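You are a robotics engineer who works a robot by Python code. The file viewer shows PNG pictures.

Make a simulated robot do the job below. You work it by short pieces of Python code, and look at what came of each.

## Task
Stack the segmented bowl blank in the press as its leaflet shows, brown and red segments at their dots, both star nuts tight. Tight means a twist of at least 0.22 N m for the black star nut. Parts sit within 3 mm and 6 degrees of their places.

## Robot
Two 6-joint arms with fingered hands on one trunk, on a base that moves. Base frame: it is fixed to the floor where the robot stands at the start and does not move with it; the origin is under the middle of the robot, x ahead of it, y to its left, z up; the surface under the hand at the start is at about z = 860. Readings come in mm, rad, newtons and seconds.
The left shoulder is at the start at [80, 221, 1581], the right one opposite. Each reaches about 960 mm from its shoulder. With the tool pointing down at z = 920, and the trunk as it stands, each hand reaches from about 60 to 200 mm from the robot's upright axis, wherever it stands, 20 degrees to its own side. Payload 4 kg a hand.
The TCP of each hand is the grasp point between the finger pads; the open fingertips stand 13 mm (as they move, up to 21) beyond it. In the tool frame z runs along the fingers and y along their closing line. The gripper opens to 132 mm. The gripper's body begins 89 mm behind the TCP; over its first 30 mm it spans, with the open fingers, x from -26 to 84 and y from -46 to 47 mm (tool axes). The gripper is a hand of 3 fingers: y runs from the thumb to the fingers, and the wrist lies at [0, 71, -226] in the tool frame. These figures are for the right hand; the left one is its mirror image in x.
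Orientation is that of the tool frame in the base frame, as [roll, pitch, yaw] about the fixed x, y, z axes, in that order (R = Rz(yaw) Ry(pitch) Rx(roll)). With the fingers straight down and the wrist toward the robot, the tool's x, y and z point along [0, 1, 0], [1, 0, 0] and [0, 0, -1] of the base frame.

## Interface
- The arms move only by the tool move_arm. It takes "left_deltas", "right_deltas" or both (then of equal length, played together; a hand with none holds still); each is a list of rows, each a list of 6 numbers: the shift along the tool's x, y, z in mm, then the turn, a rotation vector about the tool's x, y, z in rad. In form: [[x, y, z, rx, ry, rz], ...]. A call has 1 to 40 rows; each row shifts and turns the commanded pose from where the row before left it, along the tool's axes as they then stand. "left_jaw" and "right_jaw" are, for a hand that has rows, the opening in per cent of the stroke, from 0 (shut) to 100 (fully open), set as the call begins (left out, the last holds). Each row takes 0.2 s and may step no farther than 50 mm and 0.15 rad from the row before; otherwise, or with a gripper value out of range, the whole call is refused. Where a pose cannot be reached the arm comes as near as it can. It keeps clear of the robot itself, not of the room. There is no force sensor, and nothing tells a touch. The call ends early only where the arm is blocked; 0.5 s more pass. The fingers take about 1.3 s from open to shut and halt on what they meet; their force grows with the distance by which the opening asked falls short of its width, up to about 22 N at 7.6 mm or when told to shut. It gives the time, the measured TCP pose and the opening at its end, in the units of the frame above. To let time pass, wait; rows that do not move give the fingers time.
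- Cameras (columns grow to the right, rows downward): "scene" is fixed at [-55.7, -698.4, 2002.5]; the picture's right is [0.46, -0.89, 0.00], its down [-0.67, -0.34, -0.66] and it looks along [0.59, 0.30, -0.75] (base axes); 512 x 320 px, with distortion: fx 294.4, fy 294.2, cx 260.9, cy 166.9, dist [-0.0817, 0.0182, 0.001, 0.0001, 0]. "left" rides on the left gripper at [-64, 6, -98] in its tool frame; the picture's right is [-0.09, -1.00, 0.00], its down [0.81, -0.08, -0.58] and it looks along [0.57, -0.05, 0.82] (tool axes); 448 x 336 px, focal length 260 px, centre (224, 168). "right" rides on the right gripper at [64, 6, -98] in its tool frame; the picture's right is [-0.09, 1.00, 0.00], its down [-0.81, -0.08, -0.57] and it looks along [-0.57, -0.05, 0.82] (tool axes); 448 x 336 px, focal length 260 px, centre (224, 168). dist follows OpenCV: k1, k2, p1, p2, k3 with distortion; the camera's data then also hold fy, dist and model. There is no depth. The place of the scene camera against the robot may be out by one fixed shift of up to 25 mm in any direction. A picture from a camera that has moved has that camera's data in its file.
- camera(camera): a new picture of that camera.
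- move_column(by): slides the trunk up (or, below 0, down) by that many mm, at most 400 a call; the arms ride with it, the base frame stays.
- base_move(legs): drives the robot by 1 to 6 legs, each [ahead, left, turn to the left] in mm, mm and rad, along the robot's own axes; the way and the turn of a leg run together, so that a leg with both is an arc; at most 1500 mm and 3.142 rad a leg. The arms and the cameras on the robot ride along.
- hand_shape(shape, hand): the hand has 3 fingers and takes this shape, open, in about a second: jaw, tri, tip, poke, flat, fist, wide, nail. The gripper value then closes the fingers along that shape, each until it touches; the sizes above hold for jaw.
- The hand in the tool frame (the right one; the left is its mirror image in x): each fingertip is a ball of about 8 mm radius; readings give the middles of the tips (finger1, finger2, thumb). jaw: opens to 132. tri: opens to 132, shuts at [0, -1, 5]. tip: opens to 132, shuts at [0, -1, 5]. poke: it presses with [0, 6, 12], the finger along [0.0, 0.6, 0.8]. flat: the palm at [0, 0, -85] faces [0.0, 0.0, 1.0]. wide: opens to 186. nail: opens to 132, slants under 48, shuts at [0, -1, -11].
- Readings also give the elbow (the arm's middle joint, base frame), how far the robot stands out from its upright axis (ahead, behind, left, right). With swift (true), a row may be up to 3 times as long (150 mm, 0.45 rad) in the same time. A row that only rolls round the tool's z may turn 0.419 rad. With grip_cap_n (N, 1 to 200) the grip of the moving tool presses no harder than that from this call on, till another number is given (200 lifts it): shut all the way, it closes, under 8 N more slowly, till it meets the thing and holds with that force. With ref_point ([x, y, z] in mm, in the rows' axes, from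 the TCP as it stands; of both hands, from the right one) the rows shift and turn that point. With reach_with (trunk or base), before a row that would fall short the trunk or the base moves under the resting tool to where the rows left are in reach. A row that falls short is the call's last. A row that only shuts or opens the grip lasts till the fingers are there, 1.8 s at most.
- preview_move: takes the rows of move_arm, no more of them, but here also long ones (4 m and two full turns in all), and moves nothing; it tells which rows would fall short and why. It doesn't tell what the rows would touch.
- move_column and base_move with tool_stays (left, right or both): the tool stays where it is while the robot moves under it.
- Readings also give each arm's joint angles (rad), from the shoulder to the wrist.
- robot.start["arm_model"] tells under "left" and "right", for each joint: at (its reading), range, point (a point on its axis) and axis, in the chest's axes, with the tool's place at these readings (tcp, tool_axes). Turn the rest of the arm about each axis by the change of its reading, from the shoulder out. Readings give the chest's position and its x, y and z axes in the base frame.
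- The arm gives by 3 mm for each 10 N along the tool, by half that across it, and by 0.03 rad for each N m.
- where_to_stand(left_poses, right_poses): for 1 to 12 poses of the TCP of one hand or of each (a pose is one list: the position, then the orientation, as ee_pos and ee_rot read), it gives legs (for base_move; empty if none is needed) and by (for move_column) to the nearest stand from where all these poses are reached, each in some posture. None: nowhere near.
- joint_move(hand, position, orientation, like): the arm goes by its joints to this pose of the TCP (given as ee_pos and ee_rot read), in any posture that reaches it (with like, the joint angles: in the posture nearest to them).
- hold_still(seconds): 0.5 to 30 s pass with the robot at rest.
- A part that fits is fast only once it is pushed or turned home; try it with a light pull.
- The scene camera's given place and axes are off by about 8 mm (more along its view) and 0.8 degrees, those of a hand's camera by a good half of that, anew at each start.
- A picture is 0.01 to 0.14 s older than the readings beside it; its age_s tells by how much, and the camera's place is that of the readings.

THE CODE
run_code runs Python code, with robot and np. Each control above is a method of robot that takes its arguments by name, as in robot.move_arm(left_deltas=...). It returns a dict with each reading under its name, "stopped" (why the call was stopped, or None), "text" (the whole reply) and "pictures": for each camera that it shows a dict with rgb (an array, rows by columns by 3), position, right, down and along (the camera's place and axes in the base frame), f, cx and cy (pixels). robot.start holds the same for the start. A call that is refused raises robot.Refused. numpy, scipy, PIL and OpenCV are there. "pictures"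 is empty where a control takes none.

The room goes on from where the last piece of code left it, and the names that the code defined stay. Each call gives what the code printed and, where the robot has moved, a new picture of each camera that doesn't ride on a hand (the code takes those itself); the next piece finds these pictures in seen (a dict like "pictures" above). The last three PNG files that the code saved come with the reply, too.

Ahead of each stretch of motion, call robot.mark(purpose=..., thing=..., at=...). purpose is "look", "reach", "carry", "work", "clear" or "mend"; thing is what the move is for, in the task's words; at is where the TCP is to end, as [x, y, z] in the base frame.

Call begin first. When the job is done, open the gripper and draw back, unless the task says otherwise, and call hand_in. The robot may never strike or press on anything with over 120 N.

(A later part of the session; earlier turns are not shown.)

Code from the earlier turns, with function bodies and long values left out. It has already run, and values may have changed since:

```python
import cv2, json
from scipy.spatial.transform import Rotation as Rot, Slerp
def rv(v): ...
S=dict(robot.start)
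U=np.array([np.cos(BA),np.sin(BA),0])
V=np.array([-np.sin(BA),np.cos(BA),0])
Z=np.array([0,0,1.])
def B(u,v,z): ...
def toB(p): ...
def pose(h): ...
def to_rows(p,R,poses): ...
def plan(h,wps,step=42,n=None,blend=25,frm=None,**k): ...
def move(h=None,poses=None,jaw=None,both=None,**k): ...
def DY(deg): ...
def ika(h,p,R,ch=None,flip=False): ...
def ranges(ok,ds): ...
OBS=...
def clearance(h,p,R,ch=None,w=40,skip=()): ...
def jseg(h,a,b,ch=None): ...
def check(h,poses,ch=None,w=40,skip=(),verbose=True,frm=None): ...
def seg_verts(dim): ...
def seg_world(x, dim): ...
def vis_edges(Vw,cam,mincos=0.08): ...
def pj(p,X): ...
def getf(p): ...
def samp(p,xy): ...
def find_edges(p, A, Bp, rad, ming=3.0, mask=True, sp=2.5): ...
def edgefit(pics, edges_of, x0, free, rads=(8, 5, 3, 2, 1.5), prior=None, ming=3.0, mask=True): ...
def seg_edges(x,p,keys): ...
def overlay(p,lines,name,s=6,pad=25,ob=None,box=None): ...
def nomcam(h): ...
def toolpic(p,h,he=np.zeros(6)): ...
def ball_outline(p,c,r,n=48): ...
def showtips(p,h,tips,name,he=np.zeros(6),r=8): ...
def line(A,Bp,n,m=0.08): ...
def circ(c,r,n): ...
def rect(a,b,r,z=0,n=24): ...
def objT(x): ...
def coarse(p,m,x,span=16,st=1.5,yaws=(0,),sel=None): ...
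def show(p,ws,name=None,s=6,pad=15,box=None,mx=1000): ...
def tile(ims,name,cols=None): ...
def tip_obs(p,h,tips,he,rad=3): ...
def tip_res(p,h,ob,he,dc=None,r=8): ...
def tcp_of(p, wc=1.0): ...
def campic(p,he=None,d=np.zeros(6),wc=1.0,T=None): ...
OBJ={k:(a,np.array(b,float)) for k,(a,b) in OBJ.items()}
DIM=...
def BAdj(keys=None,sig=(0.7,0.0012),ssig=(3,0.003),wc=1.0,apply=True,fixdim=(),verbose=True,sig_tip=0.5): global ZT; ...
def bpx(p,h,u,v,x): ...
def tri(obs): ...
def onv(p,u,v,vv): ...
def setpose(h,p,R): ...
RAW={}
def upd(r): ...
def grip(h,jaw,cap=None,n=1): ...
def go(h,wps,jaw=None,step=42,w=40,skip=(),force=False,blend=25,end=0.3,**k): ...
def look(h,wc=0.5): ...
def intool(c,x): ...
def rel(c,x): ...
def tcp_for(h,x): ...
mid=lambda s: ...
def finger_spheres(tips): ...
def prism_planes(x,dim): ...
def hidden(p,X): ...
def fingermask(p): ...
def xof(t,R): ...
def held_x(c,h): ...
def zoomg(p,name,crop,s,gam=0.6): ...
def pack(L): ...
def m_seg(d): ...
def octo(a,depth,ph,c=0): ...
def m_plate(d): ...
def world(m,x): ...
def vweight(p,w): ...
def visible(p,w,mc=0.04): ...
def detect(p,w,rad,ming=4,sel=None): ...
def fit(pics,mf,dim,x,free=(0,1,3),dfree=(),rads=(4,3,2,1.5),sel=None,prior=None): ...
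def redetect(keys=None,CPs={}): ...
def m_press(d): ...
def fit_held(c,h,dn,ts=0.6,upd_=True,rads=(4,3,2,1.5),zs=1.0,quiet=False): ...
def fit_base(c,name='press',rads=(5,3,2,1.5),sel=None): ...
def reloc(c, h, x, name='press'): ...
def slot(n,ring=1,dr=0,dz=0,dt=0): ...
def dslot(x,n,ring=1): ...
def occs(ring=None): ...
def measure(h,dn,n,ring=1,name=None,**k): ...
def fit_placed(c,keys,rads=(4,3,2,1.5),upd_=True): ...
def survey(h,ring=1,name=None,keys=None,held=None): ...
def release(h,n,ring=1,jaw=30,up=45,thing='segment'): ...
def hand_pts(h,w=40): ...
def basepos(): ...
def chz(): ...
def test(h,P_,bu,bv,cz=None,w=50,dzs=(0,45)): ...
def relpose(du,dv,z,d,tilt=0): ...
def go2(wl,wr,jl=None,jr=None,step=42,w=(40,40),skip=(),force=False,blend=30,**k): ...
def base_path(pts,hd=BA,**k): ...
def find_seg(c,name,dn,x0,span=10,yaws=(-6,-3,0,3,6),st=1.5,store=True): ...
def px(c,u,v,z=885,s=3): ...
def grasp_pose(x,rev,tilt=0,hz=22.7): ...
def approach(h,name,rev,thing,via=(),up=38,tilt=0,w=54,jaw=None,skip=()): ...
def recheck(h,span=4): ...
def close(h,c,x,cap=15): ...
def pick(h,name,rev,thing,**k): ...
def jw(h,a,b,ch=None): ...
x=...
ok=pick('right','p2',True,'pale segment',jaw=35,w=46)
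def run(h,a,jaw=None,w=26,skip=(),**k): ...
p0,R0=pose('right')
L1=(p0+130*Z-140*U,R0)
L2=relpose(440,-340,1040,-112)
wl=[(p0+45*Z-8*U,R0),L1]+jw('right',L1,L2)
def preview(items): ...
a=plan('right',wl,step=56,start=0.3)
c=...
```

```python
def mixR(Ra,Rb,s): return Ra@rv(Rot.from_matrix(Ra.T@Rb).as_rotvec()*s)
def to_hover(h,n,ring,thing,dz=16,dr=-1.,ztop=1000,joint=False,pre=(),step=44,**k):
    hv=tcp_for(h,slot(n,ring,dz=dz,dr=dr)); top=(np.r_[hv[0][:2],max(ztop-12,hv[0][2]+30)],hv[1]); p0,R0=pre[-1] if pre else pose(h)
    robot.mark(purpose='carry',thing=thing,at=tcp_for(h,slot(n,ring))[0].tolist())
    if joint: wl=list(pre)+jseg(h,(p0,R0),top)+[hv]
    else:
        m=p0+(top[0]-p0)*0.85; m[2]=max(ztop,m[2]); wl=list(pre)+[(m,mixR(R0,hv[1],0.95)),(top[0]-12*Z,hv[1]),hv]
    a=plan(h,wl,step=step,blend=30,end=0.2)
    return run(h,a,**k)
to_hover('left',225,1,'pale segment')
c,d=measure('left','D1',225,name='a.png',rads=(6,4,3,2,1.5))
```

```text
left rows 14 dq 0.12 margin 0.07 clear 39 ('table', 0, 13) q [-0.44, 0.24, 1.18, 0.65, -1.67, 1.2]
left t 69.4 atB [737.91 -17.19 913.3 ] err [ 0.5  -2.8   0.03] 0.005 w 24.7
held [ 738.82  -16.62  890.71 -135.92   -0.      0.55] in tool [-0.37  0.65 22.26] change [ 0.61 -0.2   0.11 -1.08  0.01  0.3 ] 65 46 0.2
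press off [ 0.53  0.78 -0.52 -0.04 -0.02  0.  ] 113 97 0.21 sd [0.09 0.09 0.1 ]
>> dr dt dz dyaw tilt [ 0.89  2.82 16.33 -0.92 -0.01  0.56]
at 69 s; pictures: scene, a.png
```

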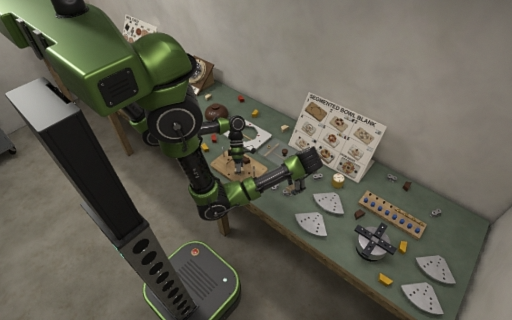

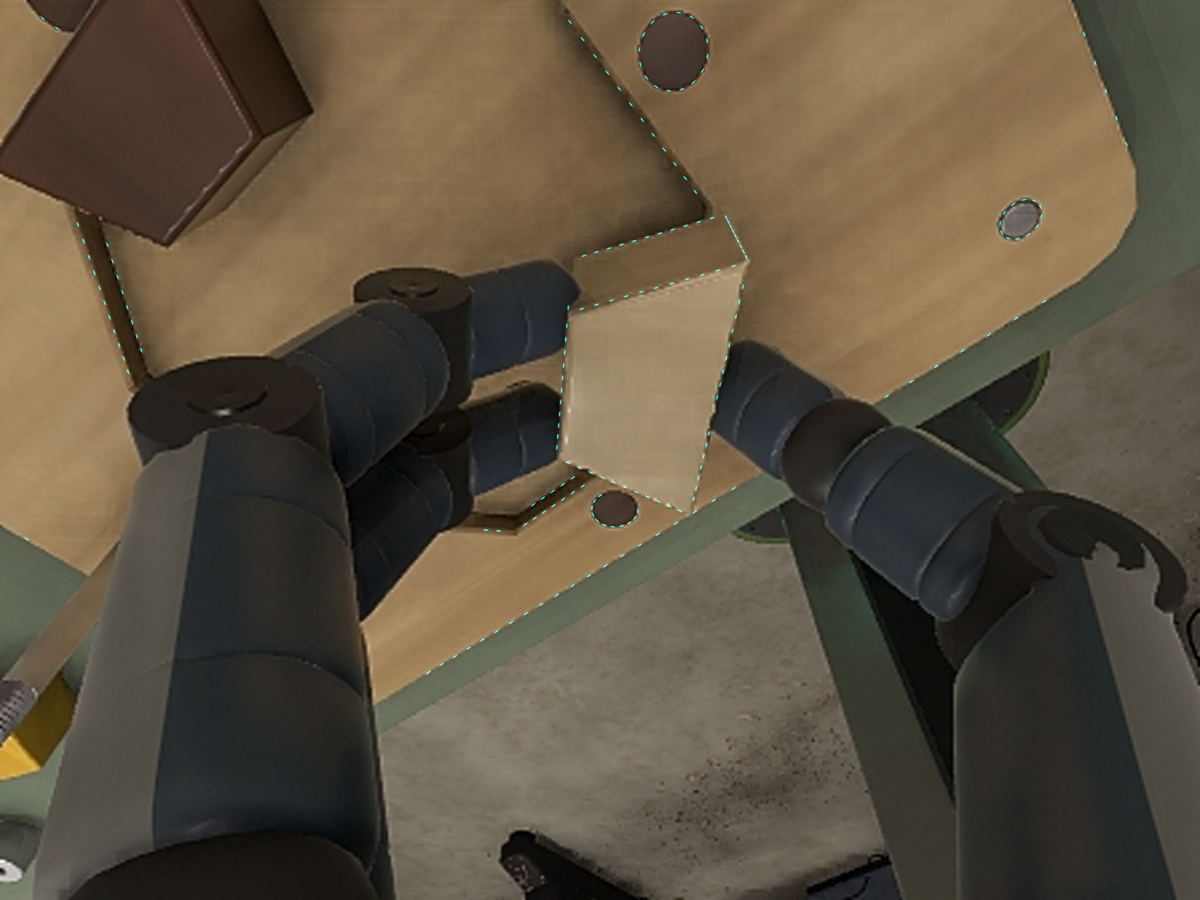

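```python
def sl(h,n,ring,*pts,step=9,blend=3,**k):
    return go(h,[tcp_for(h,slot(n,ring,dr=p[0],dz=p[1],dt=p[2] if len(p)>2 else 0)) for p in pts],step=step,w=26,blend=blend,**k)
sl('left',225,1,(-1.5,12),(-1.5,2.5))
c,d=measure('left','D1',225)
if abs(d[2]-2.5)<1.5:
    sl('left',225,1,(0.3,1.5),(0.3,-0.5),step=4); c,d=measure('left','D1',225,name='a.png')
```

```text
left rows 4 dq 0.02 margin 0.35 clear 25 ('table', 0, 3) q [-0.43, 0.25, 1.13, 0.66, -1.63, 1.18]
left t 70.6 atB [738.39 -11.04 900.2 ] err [1.15 2.74 0.54] 0.005 w 24.7
held [ 738.84  -10.35  878.58 -135.25   -0.3    -0.21] in tool [-0.59  0.49 21.99] change [ 0.04 -0.27  0.27 -0.33  0.03 -0.23] 62 48 0.23
press off [-0.86  1.54  0.02 -0.06  0.    0.02] 116 97 0.19 sd [0.09 0.08 0.09]
>> dr dt dz dyaw tilt [-4.   -0.06  3.66 -0.24 -0.28 -0.2 ]
left rows 4 dq 0.01 margin 0.38 clear 22 ('table', 0, 3) q [-0.44, 0.24, 1.12, 0.66, -1.61, 1.18]
left t 72.0 atB [734.82 -13.88 896.6 ] err [-1.06  0.98  0.22] 0.010 w 24.9
held [ 736.02  -13.03  874.32 -135.39    0.38   -0.  ] in tool [-0.26  0.76 22.32] change [-0.04  0.42 -0.34 -0.03  0.1   0.24] 70 54 0.24
press off [-0.69  0.84 -0.06 -0.13 -0.04  0.01] 117 92 0.22 sd [0.09 0.09 0.09]
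>> dr dt dz dyaw tilt [-0.49 -0.72 -0.54 -0.3   0.36  0.04]
at 72 s; pictures: scene, a.png
```

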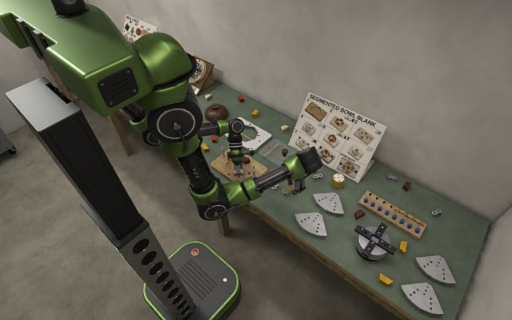

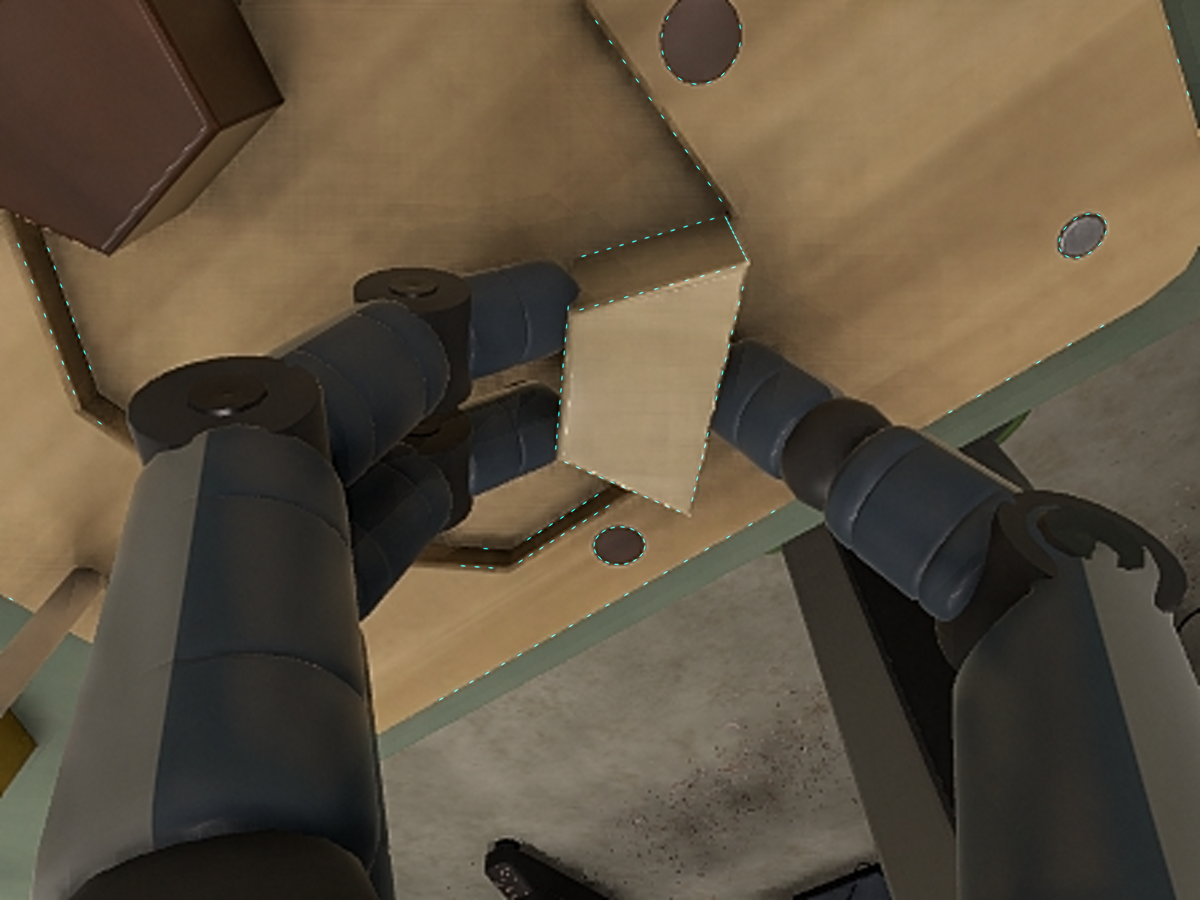

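```python
import re
def pvtips(h,row):
    tx=robot.preview_move(**{h+'_deltas':[row]})['text']; m=re.search(h+r' fingertips at the last pose.*?: (\[\[.*\]\])',tx); return np.array(json.loads(m.group(1)))
for h in['left','right']:
    p,R=pose(h); tips=np.array(S[h+'_fingertips'])@R.T+p; out=[]
    for k in range(5):
        d=np.ones(3)*k*0.2; out.append(pvtips(h,[*(R.T@d),0,0,0])-d)
    print(h,toB((np.mean(out,0)-tips).mean(0)),np.std(out,0).mean(),'raw',toB(RAW[h][0]-p))
print(robot.preview_move(left_deltas=[[0,0,0,0,0,0]]).keys())
print(S['robot x, y, heading'],S['chest position'],S['t'])
```

```text
left [-0.35 -2.03 -1.24] 0.2828427124746128 raw [-1.13  0.19 -0.07]
right [0.03 1.88 0.74] 0.2828427124746119 raw [0. 0. 0.]
dict_keys(['stopped', 'text', 'every row is in reach', 'left fingertips at the last pose, as now bent (base frame)', 'pictures'])
[289.3, -51.8, -0.228] [293.1, -51.2, 1582.1] 72.0
at 72 s; pictures: scene
```

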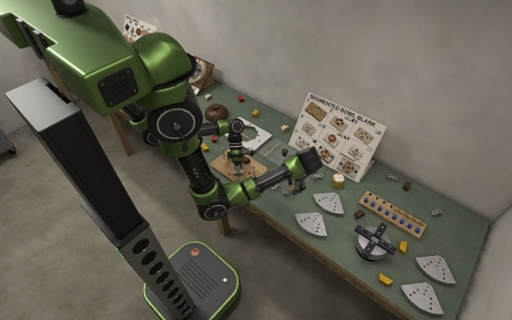

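```python
def cmderr(h):
    p,R=pose(h); tips=np.array(S[h+'_fingertips'])@R.T+p; out=[]
    for k in range(3):
        d=np.ones(3)*k/3; out.append(pvtips(h,[*(R.T@d),0,0,0])-d)
    return (np.mean(out,0)-tips).mean(0)
release('left',225,thing='pale segment'); c=survey('left',name='a.png'); print('cmd-true',toB(cmderr('left')))
p0,R0=pose('left'); hv=tcp_for('right',slot(135,dz=14,dr=-1.5)); p1,R1=pose('right')
robot.mark(purpose='carry',thing='pale segment',at=tcp_for('right',slot(135))[0].tolist())
LC=relpose(450,390,1020,100)
top=np.r_[hv[0][:2],990]; m=p1+(top-p1)*0.85; m[2]=1000
go2([(p0+65*Z,R0),(p0+70*Z+200*V,mixR(R0,LC[1],0.5)),LC],[(p1+(m-p1)*0.3,mixR(R1,hv[1],0.5)),(m,mixR(R1,hv[1],0.95)),(top-12*Z,hv[1]),hv],jl=42,w=(54,26))
c,d=measure('right','D1',135,name='b.png',rads=(6,4,3,2,1.5)); print('cmd-true',toB(cmderr('right')))
```

```text
left t 74.8 atB [734.74 -14.42 940.6 ] err [-1.22 -0.34 -1.07] 0.004 w 39.8
press off [-0.59  0.45 -0.7  -0.09 -0.03  0.  ] 121 111 0.16 sd [0.09 0.11 0.12]
  placed (1, 0) [-0.1  -0.78 -0.64 -0.77 -0.   -0.13] 62 59 0.1 sd [0.09 0.23 0.26]
  placed (1, 225) [-0.17 -0.42 -0.61 -0.14  0.03 -0.03] 75 53 0.28 sd [0.17 0.14 0.4 ]
cmd-true [-0.18 -1.57 -0.52]
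left rows 15 dq 0.11 margin 0.02 clear 43 ('rodL', 11, 4) q [0.6, 0.13, 1.63, 0.7, -1.98, 1.38]
right rows 15 dq 0.14 margin -0.02 clear 38 ('table', 0, 14) q [-0.48, 0.28, 1.12, 0.65, -1.65, 1.2]
hands apart 169
Traceback (most recent call last):
  File "code49", line 12, in <module>
    go2([(p0+65*Z,R0),(p0+70*Z+200*V,mixR(R0,LC[1],0.5)),LC],[(p1+(m-p1)*0.3,mixR(R1,hv[1],0.5)),(m,mixR(R1,hv[1],0.95)),(top-12*Z,hv[1]),hv],jl=42,w=(54,26))
    ~~~^^^^^^^^^^^^^^^^^^^^^^^^^^^^^^^^^^^^^^^^^^^^^^^^^^^^^^^^^^^^^^^^^^^^^^^^^^^^^^^^^^^^^^^^^^^^^^^^^^^^^^^^^^^^^^^^^^^^^^^^^^^^^^^^^^^^^^^^^^^^^^^^^^^^^^^
  File "code38", line 10, in go2
    if not((ok or force) and dm>15 and n<=40 and preview({'left':a,'right':b})): raise RuntimeError('path not ok')
                                                                                 ^^^^^^^^^^^^^^^^^^^^^^^^^^^^^^^^^
RuntimeError: path not ok
at 75 s; pictures: scene, a.png
```

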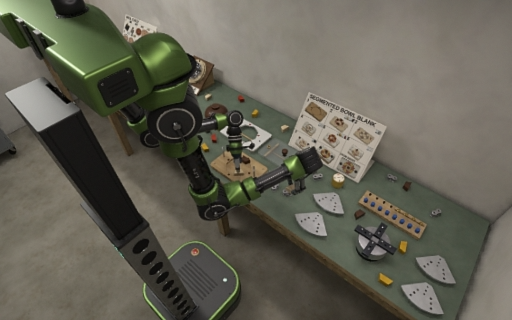

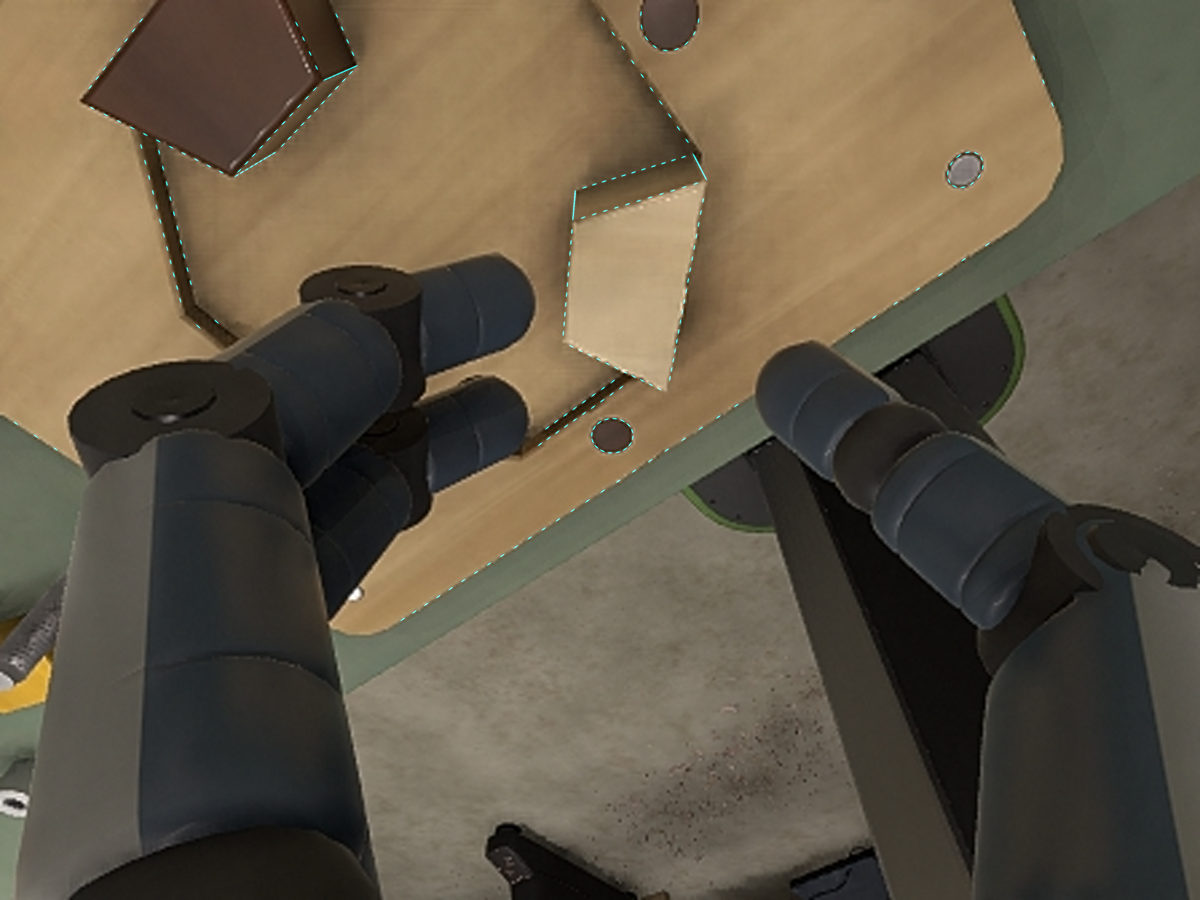

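```python
LC=relpose(450,380,1020,108)
go2([(p0+65*Z,R0),(p0+70*Z+200*V,mixR(R0,LC[1],0.6)),LC],[(p1+(m-p1)*0.3,mixR(R1,hv[1],0.25)),(m,mixR(R1,hv[1],0.8)),(top-12*Z,mixR(R1,hv[1],0.98)),hv],jl=42,w=(54,26))
c,d=measure('right','D1',135,name='b.png',rads=(6,4,3,2,1.5)); print('cmd-true',toB(cmderr('right')))
```

```text
left rows 14 dq 0.12 margin 0.11 clear 43 ('rodL', 11, 4) q [0.58, 0.09, 1.68, 0.72, -1.89, 1.51]
right rows 14 dq 0.14 margin 0.15 clear 38 ('table', 0, 13) q [-0.48, 0.28, 1.12, 0.65, -1.65, 1.2]
hands apart 131
left t 78.8 atB [ 741.34  389.18 1020.  ] err [-2.32 -2.86  0.  ] 0.003 w 54.8
right t 78.8 atB [739.26  52.04 916.  ] err [-0.13 -0.55  3.79] 0.003 w 22.8
held [739.28  52.17 893.35 135.24  -0.03   0.27] in tool [-0.54  0.35 22.26] change [1.45 0.61 1.07 0.35 0.01 0.18] 62 44 0.25
press off [ 0.96  1.1   0.78 -0.02 -0.    0.02] 86 61 0.21 sd [0.1  0.08 0.11]
>> dr dt dz dyaw tilt [-1.89 -0.1  17.67  0.22 -0.05  0.28]
cmd-true [ 1.59  2.9  -1.05]
at 79 s; pictures: scene, b.png
```

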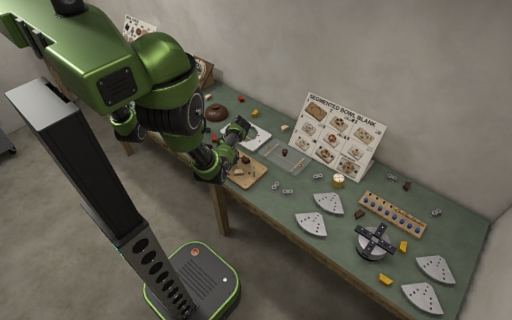

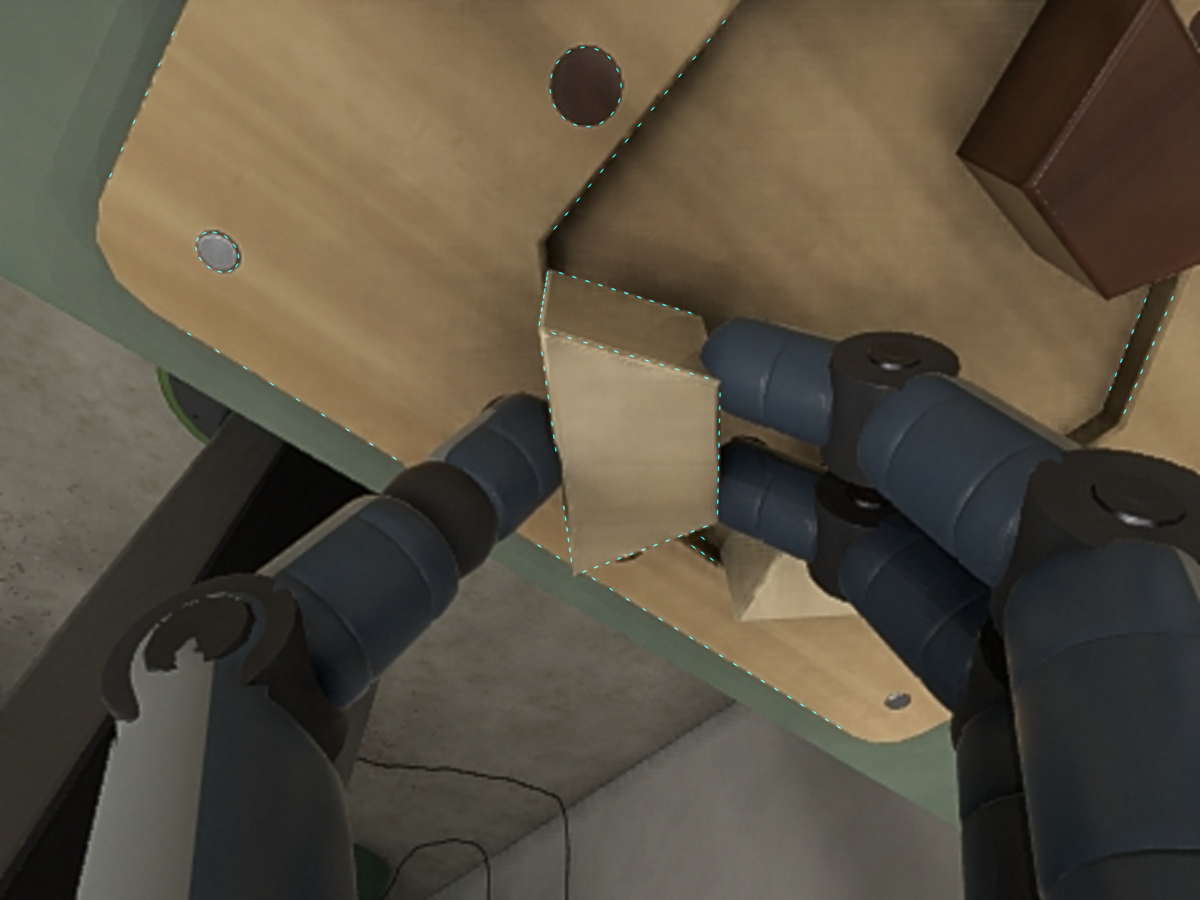

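```python
sl('right',135,1,(-2,12),(-2,2.5))
c,d=measure('right','D1',135); print('cmd-true',toB(cmderr('right')))
if abs(d[2]-2.5)<2.5:
    sl('right',135,1,(0.3,1.2),(0.3,-0.8),step=4); c,d=measure('right','D1',135,name='a.png'); print('cmd-true',toB(cmderr('right')))
```

```text
right rows 4 dq 0.03 margin 0.35 clear 25 ('table', 0, 3) q [-0.47, 0.28, 1.09, 0.65, -1.62, 1.18]
right t 80.2 atB [740.18  53.88 900.6 ] err [1.83 2.31 0.95] 0.004 w 22.8
held [739.76  53.52 877.42 135.48  -0.04  -0.13] in tool [-0.73  0.39 22.5 ] change [-0.1  -0.17 -0.24  0.28 -0.05  0.03] 63 50 0.28
press off [ 0.53  1.23  0.6  -0.06 -0.03  0.03] 107 86 0.15 sd [0.08 0.08 0.1 ]
>> dr dt dz dyaw tilt [-1.67 -1.59  1.93  0.49 -0.07 -0.13]
cmd-true [ 0.54  1.38 -0.73]
right rows 3 dq 0.01 margin 0.39 clear 22 ('table', 0, 2) q [-0.47, 0.28, 1.08, 0.65, -1.61, 1.18]
right t 81.3 atB [737.02  53.38 897.  ] err [0.16 0.01 0.41] 0.005 w 22.9
held [737.02  52.87 874.38 135.46   0.12   0.01] in tool [-0.81  0.55 22.57] change [ 0.06 -0.17 -0.07  0.35  0.04  0.27] 64 43 0.31
press off [0.19 0.92 0.41 0.   0.02 0.03] 98 74 0.16 sd [0.1  0.08 0.13]
>> dr dt dz dyaw tilt [-0.21  0.3  -0.95  0.41  0.11  0.04]
cmd-true [ 0.59  1.83 -0.57]
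at 81 s; pictures: scene, a.png
```

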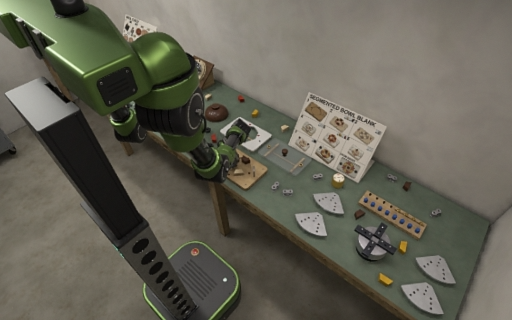

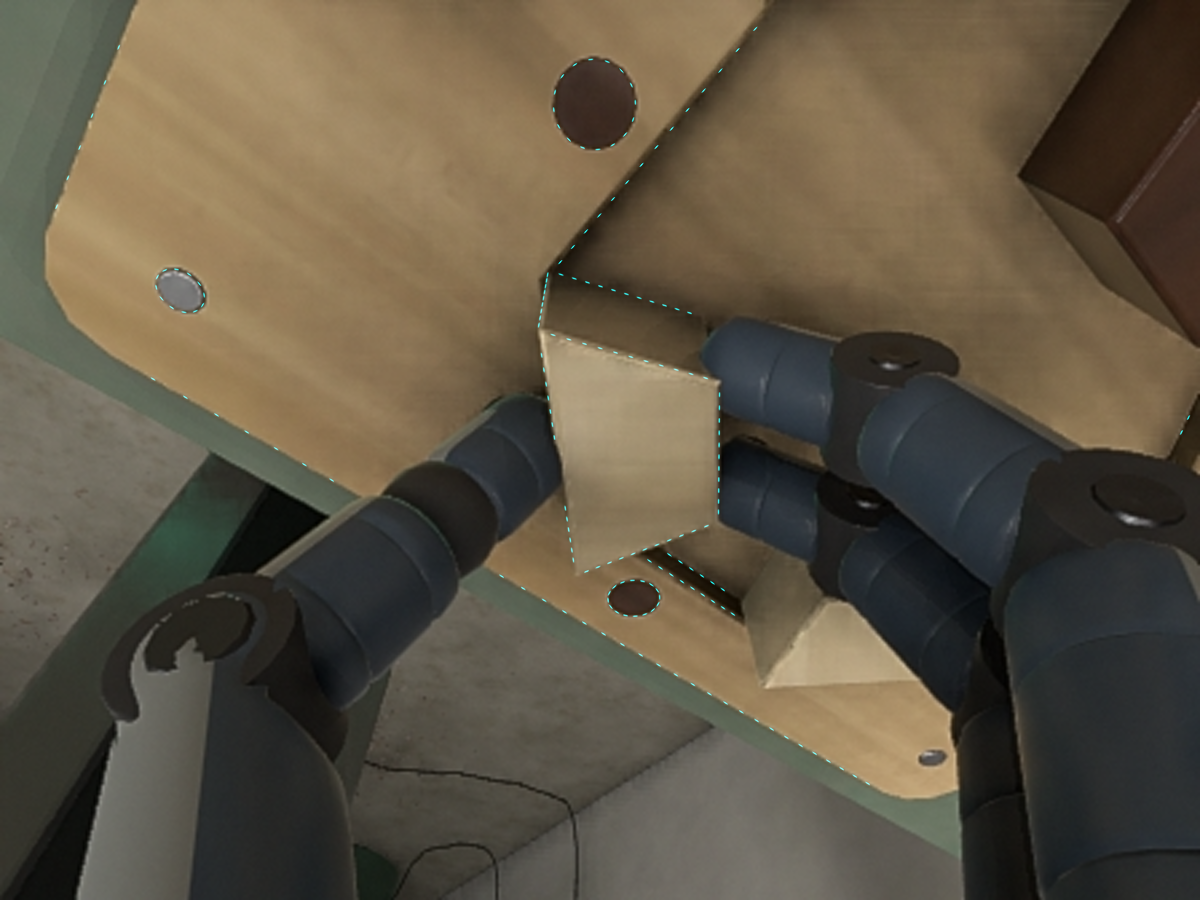

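```python
release('right',135,thing='pale segment'); c=survey('right',name='b.png')
g=grasp_pose(OBJ['p1'][1],False); print(test('right',g,510,700)); print(test('left',grasp_pose(OBJ['b4'][1],False),330,400))
robot.mark(purpose='reach',thing='pale segment',at=g[0].tolist())
p0,R0=pose('right')
go('right',[(p0+60*Z,R0),relpose(530,-115,1010,-85)],jaw=40,w=54)
base_path([(415,510),(510,700)])
c=look('right'); x,i=find_seg(c,'p1','D1',OBJ['p1'][1]); show(c,i['w'],'a.png',box=(0,0,448,336),mx=1000);
```

```text
right t 84.1 atB [735.13  55.42 942.  ] err [-1.9   2.51  0.49] 0.003 w 39.1
press off [-0.52  0.99  0.46 -0.08  0.    0.02] 132 104 0.18 sd [0.09 0.09 0.12]
  placed (1, 0) [-0.08 -1.15 -1.   -0.4   0.01 -0.16] 80 67 0.15 sd [0.09 0.21 0.26]
  placed (1, 225) [ 0.32  0.05  0.02 -1.31 -0.01 -0.  ] 21 15 0.23 sd [0.59 0.99 2.27]
  placed (1, 135) [-0.07 -0.09 -0.37 -0.09 -0.02  0.02] 73 50 0.22 sd [0.19 0.21 0.38]
marg [0.26 0.55] q [-0.07  0.36  1.06  0.71 -1.46  1.46] clear (np.float64(2.897663186233544), 'samp1', 28)
marg [0.64 0.53] q [-0.15  0.1   1.41  0.7  -1.48  1.58] clear (np.float64(36.048479828774916), 'bowl', 34)
right rows 9 dq 0.10 margin 0.16 clear 43 ('rodR', 11, 4) q [-0.08, 0.22, 1.5, 0.71, -1.69, 1.65]
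right t 86.5 atB [ 824.65 -102.13 1010.  ] err [1.   0.82 0.  ] 0.003 w 52.5
t 91.8 base [515.82 707.41] -0.231 L [ 968.11 1079.01 1021.5 ] R [1050.13  584.75 1009.7 ]
p1 [1083.81  585.06  859.33  -85.97] 51 46 0.21 sd [0.24 0.11 0.71 0.51]
at 92 s; pictures: scene, b.png, a.png
```

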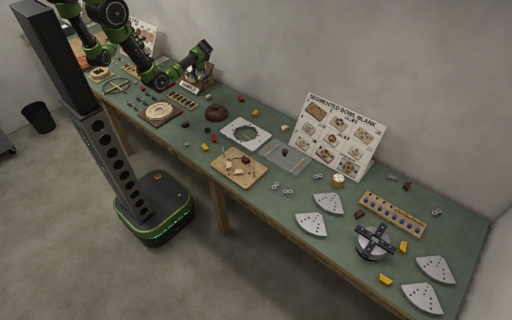

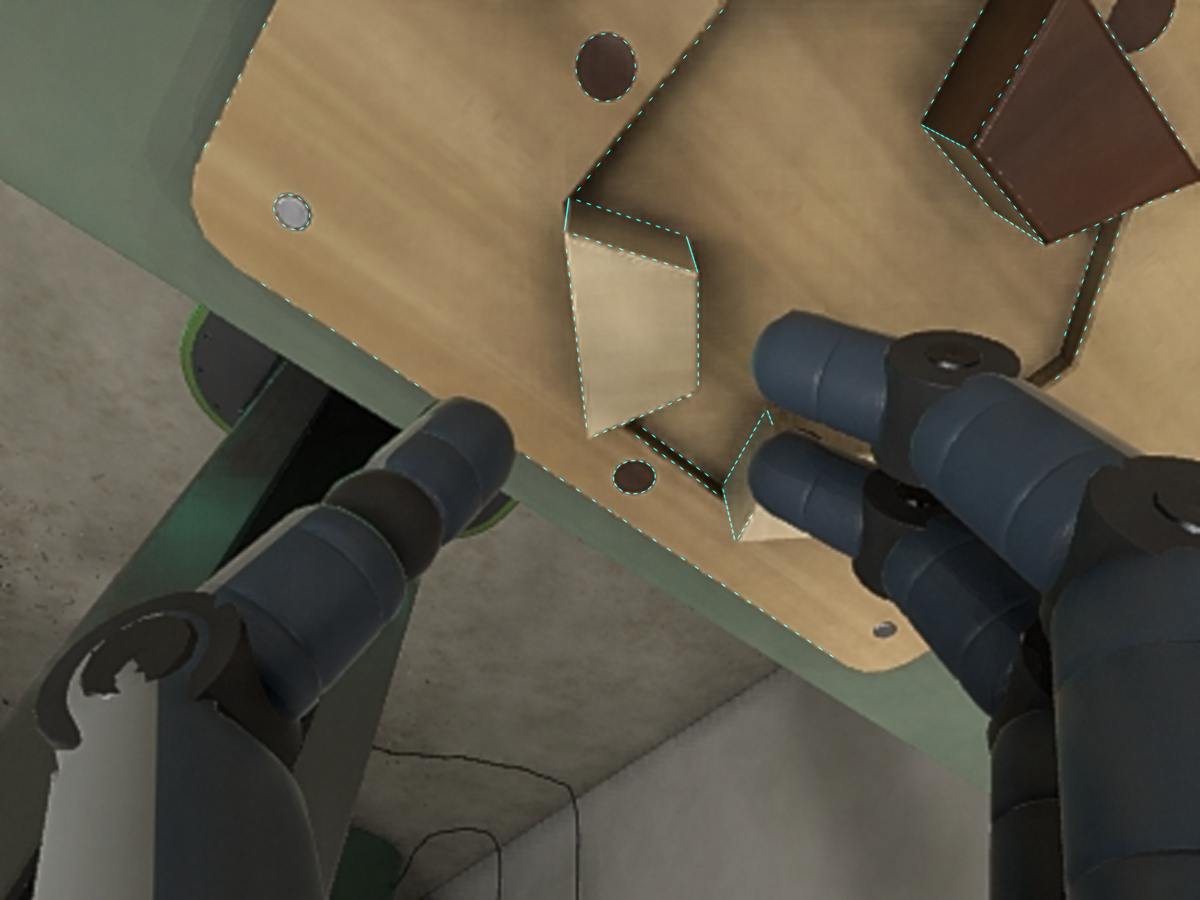

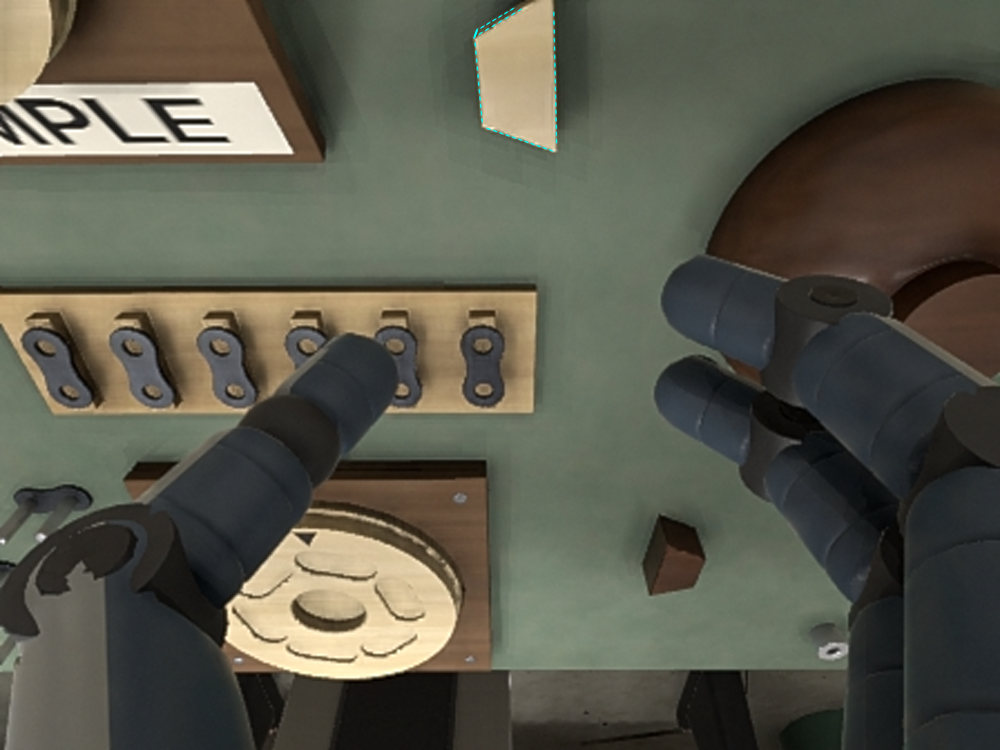

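```python
print('sample corner',px(c,325,160,860,1000/448),px(c,318,152,865,1000/448))
x,i=find_seg(c,'b4','D1',OBJ['b4'][1],store=False)
for k in range(6): OBS['samp%d'%k]=[1066+k*23,1250,668,872,860+(k+1)*40]
ok=pick('right','p1',False,'pale segment',jaw=37,w=49); print(ok)
```

```text
sample corner [1051.73  662.14  860.  ] [1056.14  662.86  865.  ]
b4 [812.99 483.91 859.06  85.82] 103 86 0.14 sd [0.94 0.35 0.69 0.53]
right rows 6 dq 0.17 margin 0.27 clear 8 ('table', 0, 5) q [-0.07, 0.41, 0.83, 0.73, -1.33, 1.35]
right t 93.6 atB [1084.11  582.55  883.5 ] err [ 0.22 -1.31  1.15] 0.007 w 49.4
p1 [1085.26  584.82  860.49  -86.42] 80 71 0.19 sd [0.15 0.06 0.24 0.25]
in tool [ 1.12 -2.04 22.81] yaw -0.8 good True
grip right t 95.3 w 23.9 [[12.0, 19.1, 5.4], [-11.9, 19.0, 5.4], [0.6, -18.7, 3.7]] [1083.84  584.23  883.7 ]
held [1084.2   584.77  860.38  -87.02    0.08    0.38] in tool [ 1.17 -0.44 22.3 ] change [ 0.17 -1.59  0.51 -0.56  0.07  0.42] 72 47 0.34
True
at 95 s; pictures: scene, a.png
```

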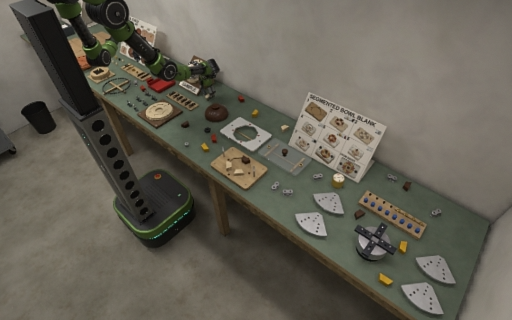

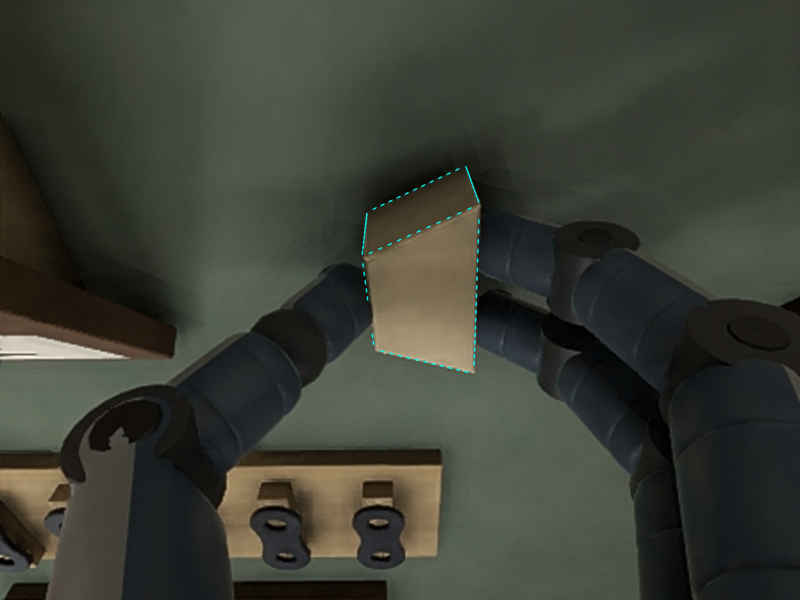

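```python
for k in range(6): OBS['samp%d'%k]=[1050+k*23,1250,660,872,860+(k+1)*40]
p0,R0=pose('right'); g=grasp_pose(OBJ['b4'][1],False); print(test('left',g,365,400))
robot.mark(purpose='reach',thing='brown segment',at=g[0].tolist())
go2([relpose(450,85,1010,86)],[(p0+50*Z-5*V,R0),(p0+135*Z-40*U-30*V,R0),relpose(450,-330,1020,-105)],w=(54,26))
base_path([(410,560),(365,400)])
c=look('left'); x,i=find_seg(c,'b4','D1',OBJ['b4'][1]); show(c,i['w'],'b.png',box=(0,0,448,336),mx=1000);
if i['inl']>0.6*i['n']>20: print(pick('left','b4',False,'brown segment'))
```

```text
marg [0.63 0.53] q [-0.17  0.01  1.52  0.7  -1.48  1.6 ] clear (np.float64(36.048479828774916), 'bowl', 34)
left rows 10 dq 0.10 margin 0.12 clear 100 ('samp4', 34, 9) q [-0.15, -0.02, 1.78, 0.7, -1.66, 1.77]
right rows 10 dq 0.20 margin 0.14 clear 14 ('samp1', 28, 0) q [0.44, 0.04, 1.75, 0.72, -1.86, 1.56]
hands apart 279
left t 98.6 atB [ 965.    792.24 1009.8 ] err [-0.81 -0.17 -0.2 ] 0.008 w 54.8
right t 98.6 atB [ 966.28  377.59 1018.3 ] err [ 0.46  0.18 -1.7 ] 0.009 w 23.3
t 101.8 base [371.7  393.68] -0.213 L [ 813.32  487.7  1010.  ] R [ 820.3    72.26 1017.9 ]
b4 [814.93 484.54 859.74  85.64] 77 60 0.2 sd [0.22 0.17 0.71 0.49]
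left rows 6 dq 0.11 margin 0.38 clear 8 ('table', 0, 5) q [-0.15, 0.03, 1.35, 0.72, -1.38, 1.5]
left t 103.6 atB [813.62 487.76 882.5 ] err [-1.41  2.02  0.15] 0.006 w 54.8
b4 [814.49 485.12 859.26  85.28] 77 59 0.18 sd [0.21 0.13 0.37 0.37]
in tool [-0.69 -3.31 22.7 ] yaw -0.6 good True
grip left t 105.5 w 22.0 [[-12.4, 18.9, 4.6], [11.4, 20.5, 4.0], [-0.1, -18.5, 3.0]] [813.4  487.81 882.6 ]
held [814.72 488.91 859.71  84.02  -0.12   0.16] in tool [-0.9   0.46 22.33] change [ 0.49  3.74  0.36 -1.26 -0.11  0.17] 71 47 0.17
True
at 105 s; pictures: scene, b.png, a.png
```

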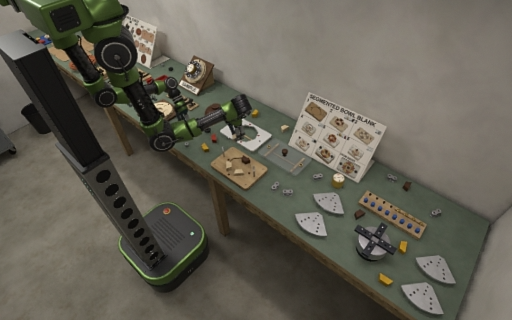

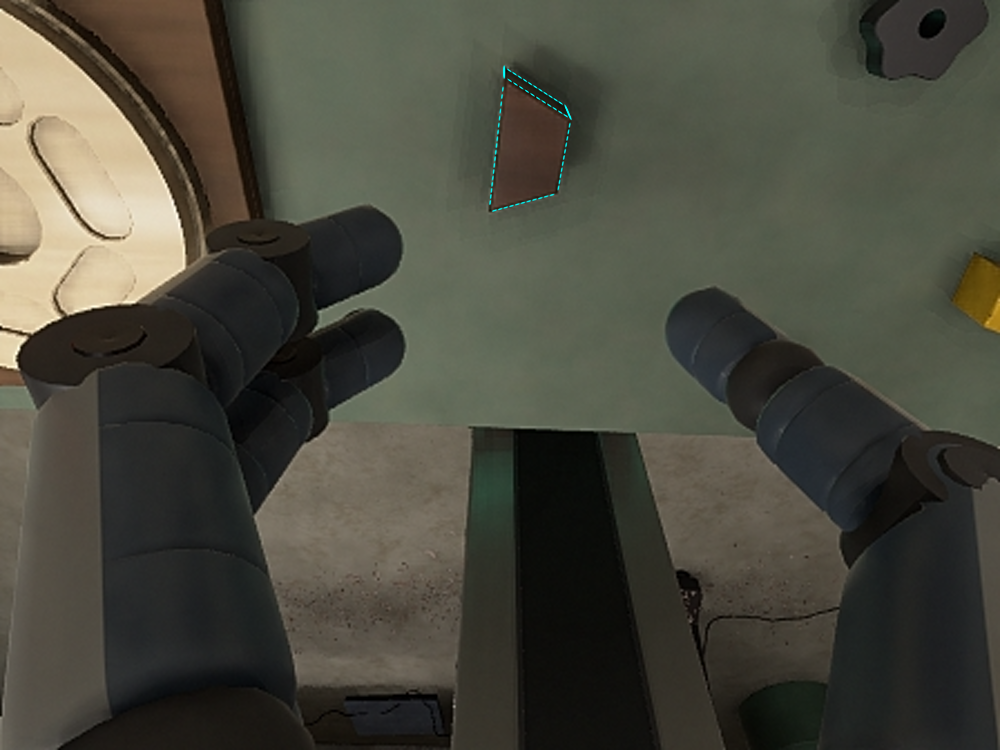

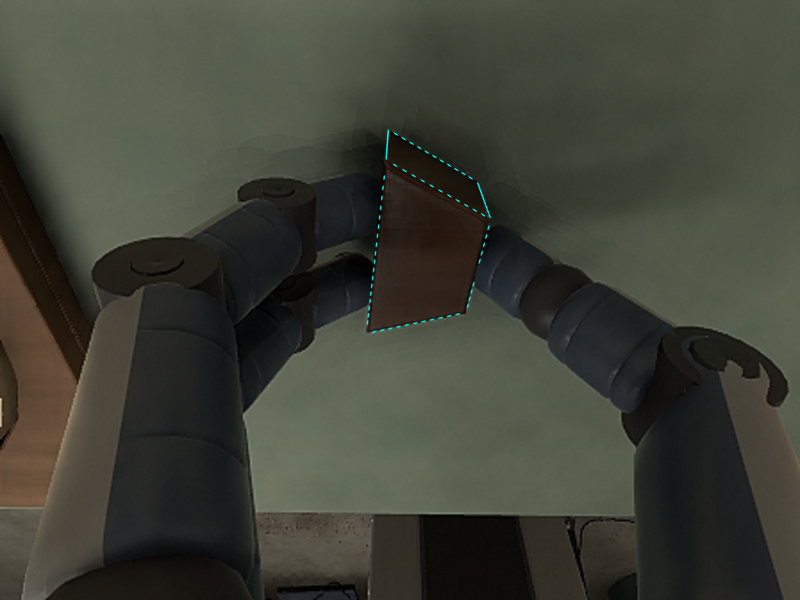

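```python
p0,R0=pose('left'); print(test('left',tcp_for('left',slot(180)),300,-290,w=26,dzs=(0,40,110))); print(test('right',tcp_for('right',slot(315)),330,-40,w=26,dzs=(0,40,100)))
robot.mark(purpose='carry',thing='brown segment',at=tcp_for('left',slot(180))[0].tolist())
go('left',[(p0+50*Z,R0),(p0+125*Z+40*V,mixR(R0,DY(180),0.3)),relpose(423,309,1015,180)],w=26,step=46)
robot.mark(purpose='carry',thing='pale segment',at=tcp_for('right',slot(315))[0].tolist())
base_path([(330,-50)])
to_hover('right',315,1,'pale segment',dz=33,dr=4)
c,d=measure('right','D1',315,name='a.png',rads=(6,4,3,2,1.5)); print('cmd-true',toB(cmderr('right')))
c['occ_held']=[(held_x(c,'right'),DIM['D1'])]; fit_placed(c,[(1,0),(1,225)]);
```

```text
marg [0.25 0.21 0.16] q [ 0.3  -0.26  2.01  0.2  -1.07  2.84] clear (np.float64(53.39743789570632), 'rodL', 34)
marg [0.38 0.27 0.12] q [-0.42  0.28  1.37  0.67 -1.88  1.32] clear (np.float64(43.7011920368672), 'rodR', 19)
left rows 15 dq 0.13 margin 0.20 clear 28 ('table', 0, 0) q [0.3, -0.24, 2.01, 0.22, -1.1, 2.81]
left t 109.3 atB [ 797.91  699.07 1016.  ] err [ 3.13 -3.73  1.  ] 0.004 w 22.2
t 112.3 base [322.83 -45.2 ] -0.231 L [ 755.31  255.95 1014.9 ] R [ 772.24 -369.31 1018.5 ]
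right rows 13 dq 0.13 margin 0.08 clear 36 ('rodR', 21, 7) q [-0.42, 0.36, 1.07, 0.64, -1.7, 1.17]
right t 115.4 atB [805.83 -21.39 930.2 ] err [-0.5  -2.88 -0.  ] 0.003 w 23.0
held [806.61 -18.79 907.47 -44.91   0.22   0.13] in tool [ 1.4  -0.99 22.69] change [-0.24  0.53 -0.39 -0.03  0.03  0.1 ] 72 58 0.17
press off [-0.09  1.76  0.15 -0.04  0.01  0.02] 144 128 0.19 sd [0.07 0.07 0.12]
>> dr dt dz dyaw tilt [ 5.95 -2.2  32.45  0.09  0.23  0.1 ]
cmd-true [-0.64  1.14 -0.21]
  placed (1, 0) [ 0.04 -0.81 -0.12 -0.17 -0.03  0.06] 72 64 0.12 sd [0.09 0.14 0.25]
  placed (1, 225) [-0.19 -0.27 -0.03 -3.62 -0.02  0.01] 21 18 0.16 sd [0.39 0.17 1.09]
at 115 s; pictures: scene, a.png
```

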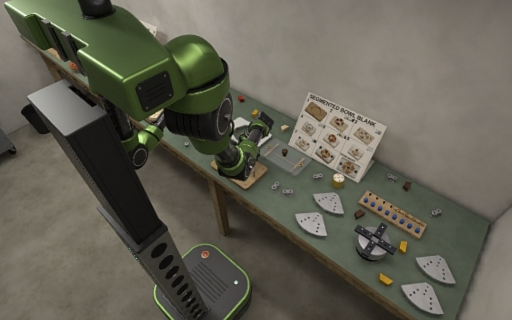

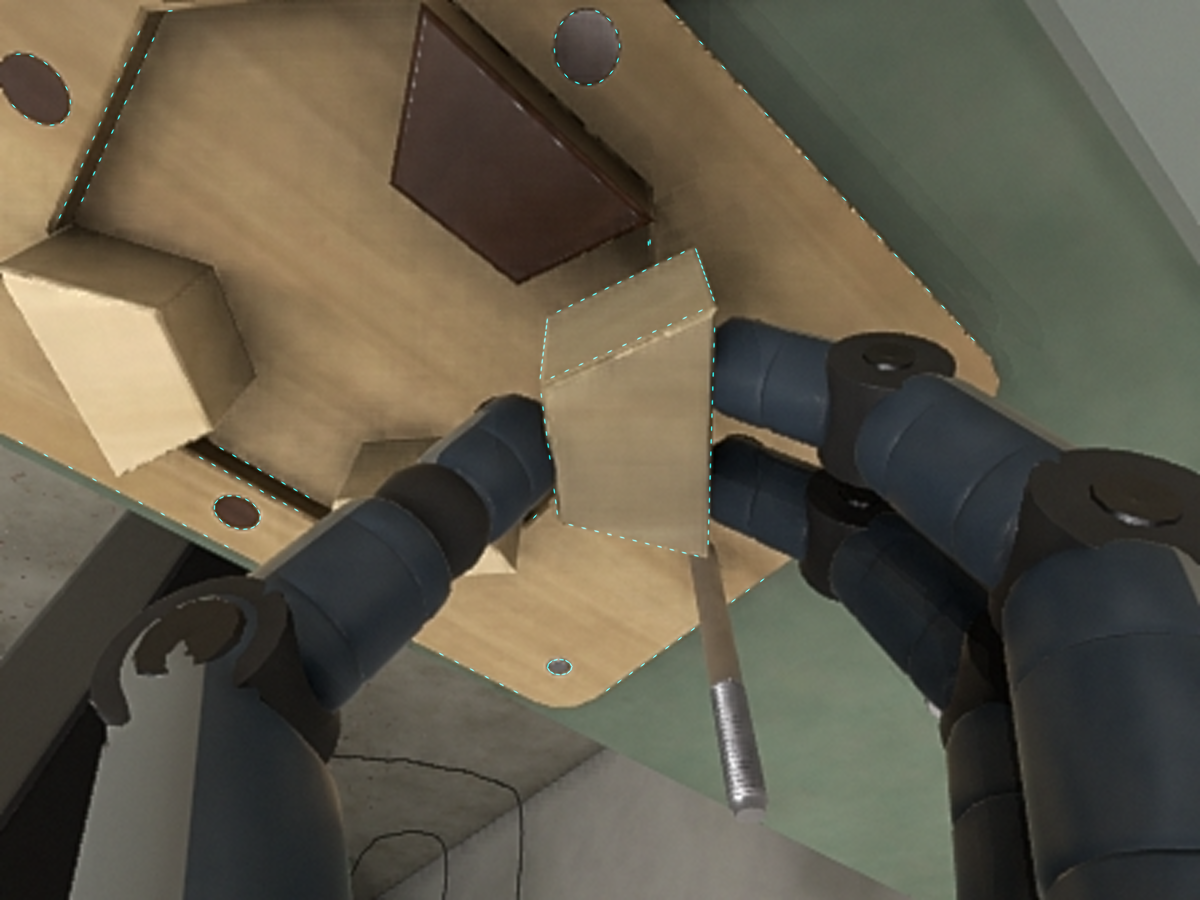

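```python
sl('right',315,1,(2,27,-2),(1.5,16,-2),(0.3,9,-1.3),step=11)
c,d=measure('right','D1',315); print('cmd-true',toB(cmderr('right'))); zoomg(c,'a.png',(130,30,330,230),5,0.8)
```

```text
right rows 5 dq 0.03 margin 0.31 clear 32 ('table', 0, 4) q [-0.43, 0.38, 0.96, 0.63, -1.63, 1.13]
right t 116.8 atB [801.46 -16.01 907.  ] err [-1.55  1.3   0.4 ] 0.008 w 23.0
held [801.67 -14.17 883.62 -45.06  -0.33   0.39] in tool [ 1.32 -1.12 22.75] change [-0.14  0.03 -0.06 -0.19  0.09  0.2 ] 54 35 0.3
press off [-0.39  1.16  0.35 -0.08  0.    0.03] 130 106 0.22 sd [0.07 0.06 0.1 ]
>> dr dt dz dyaw tilt [-1.   -1.76  8.39 -0.02 -0.31  0.37]
cmd-true [0.09 0.6  0.33]
at 117 s; pictures: scene, a.png
```

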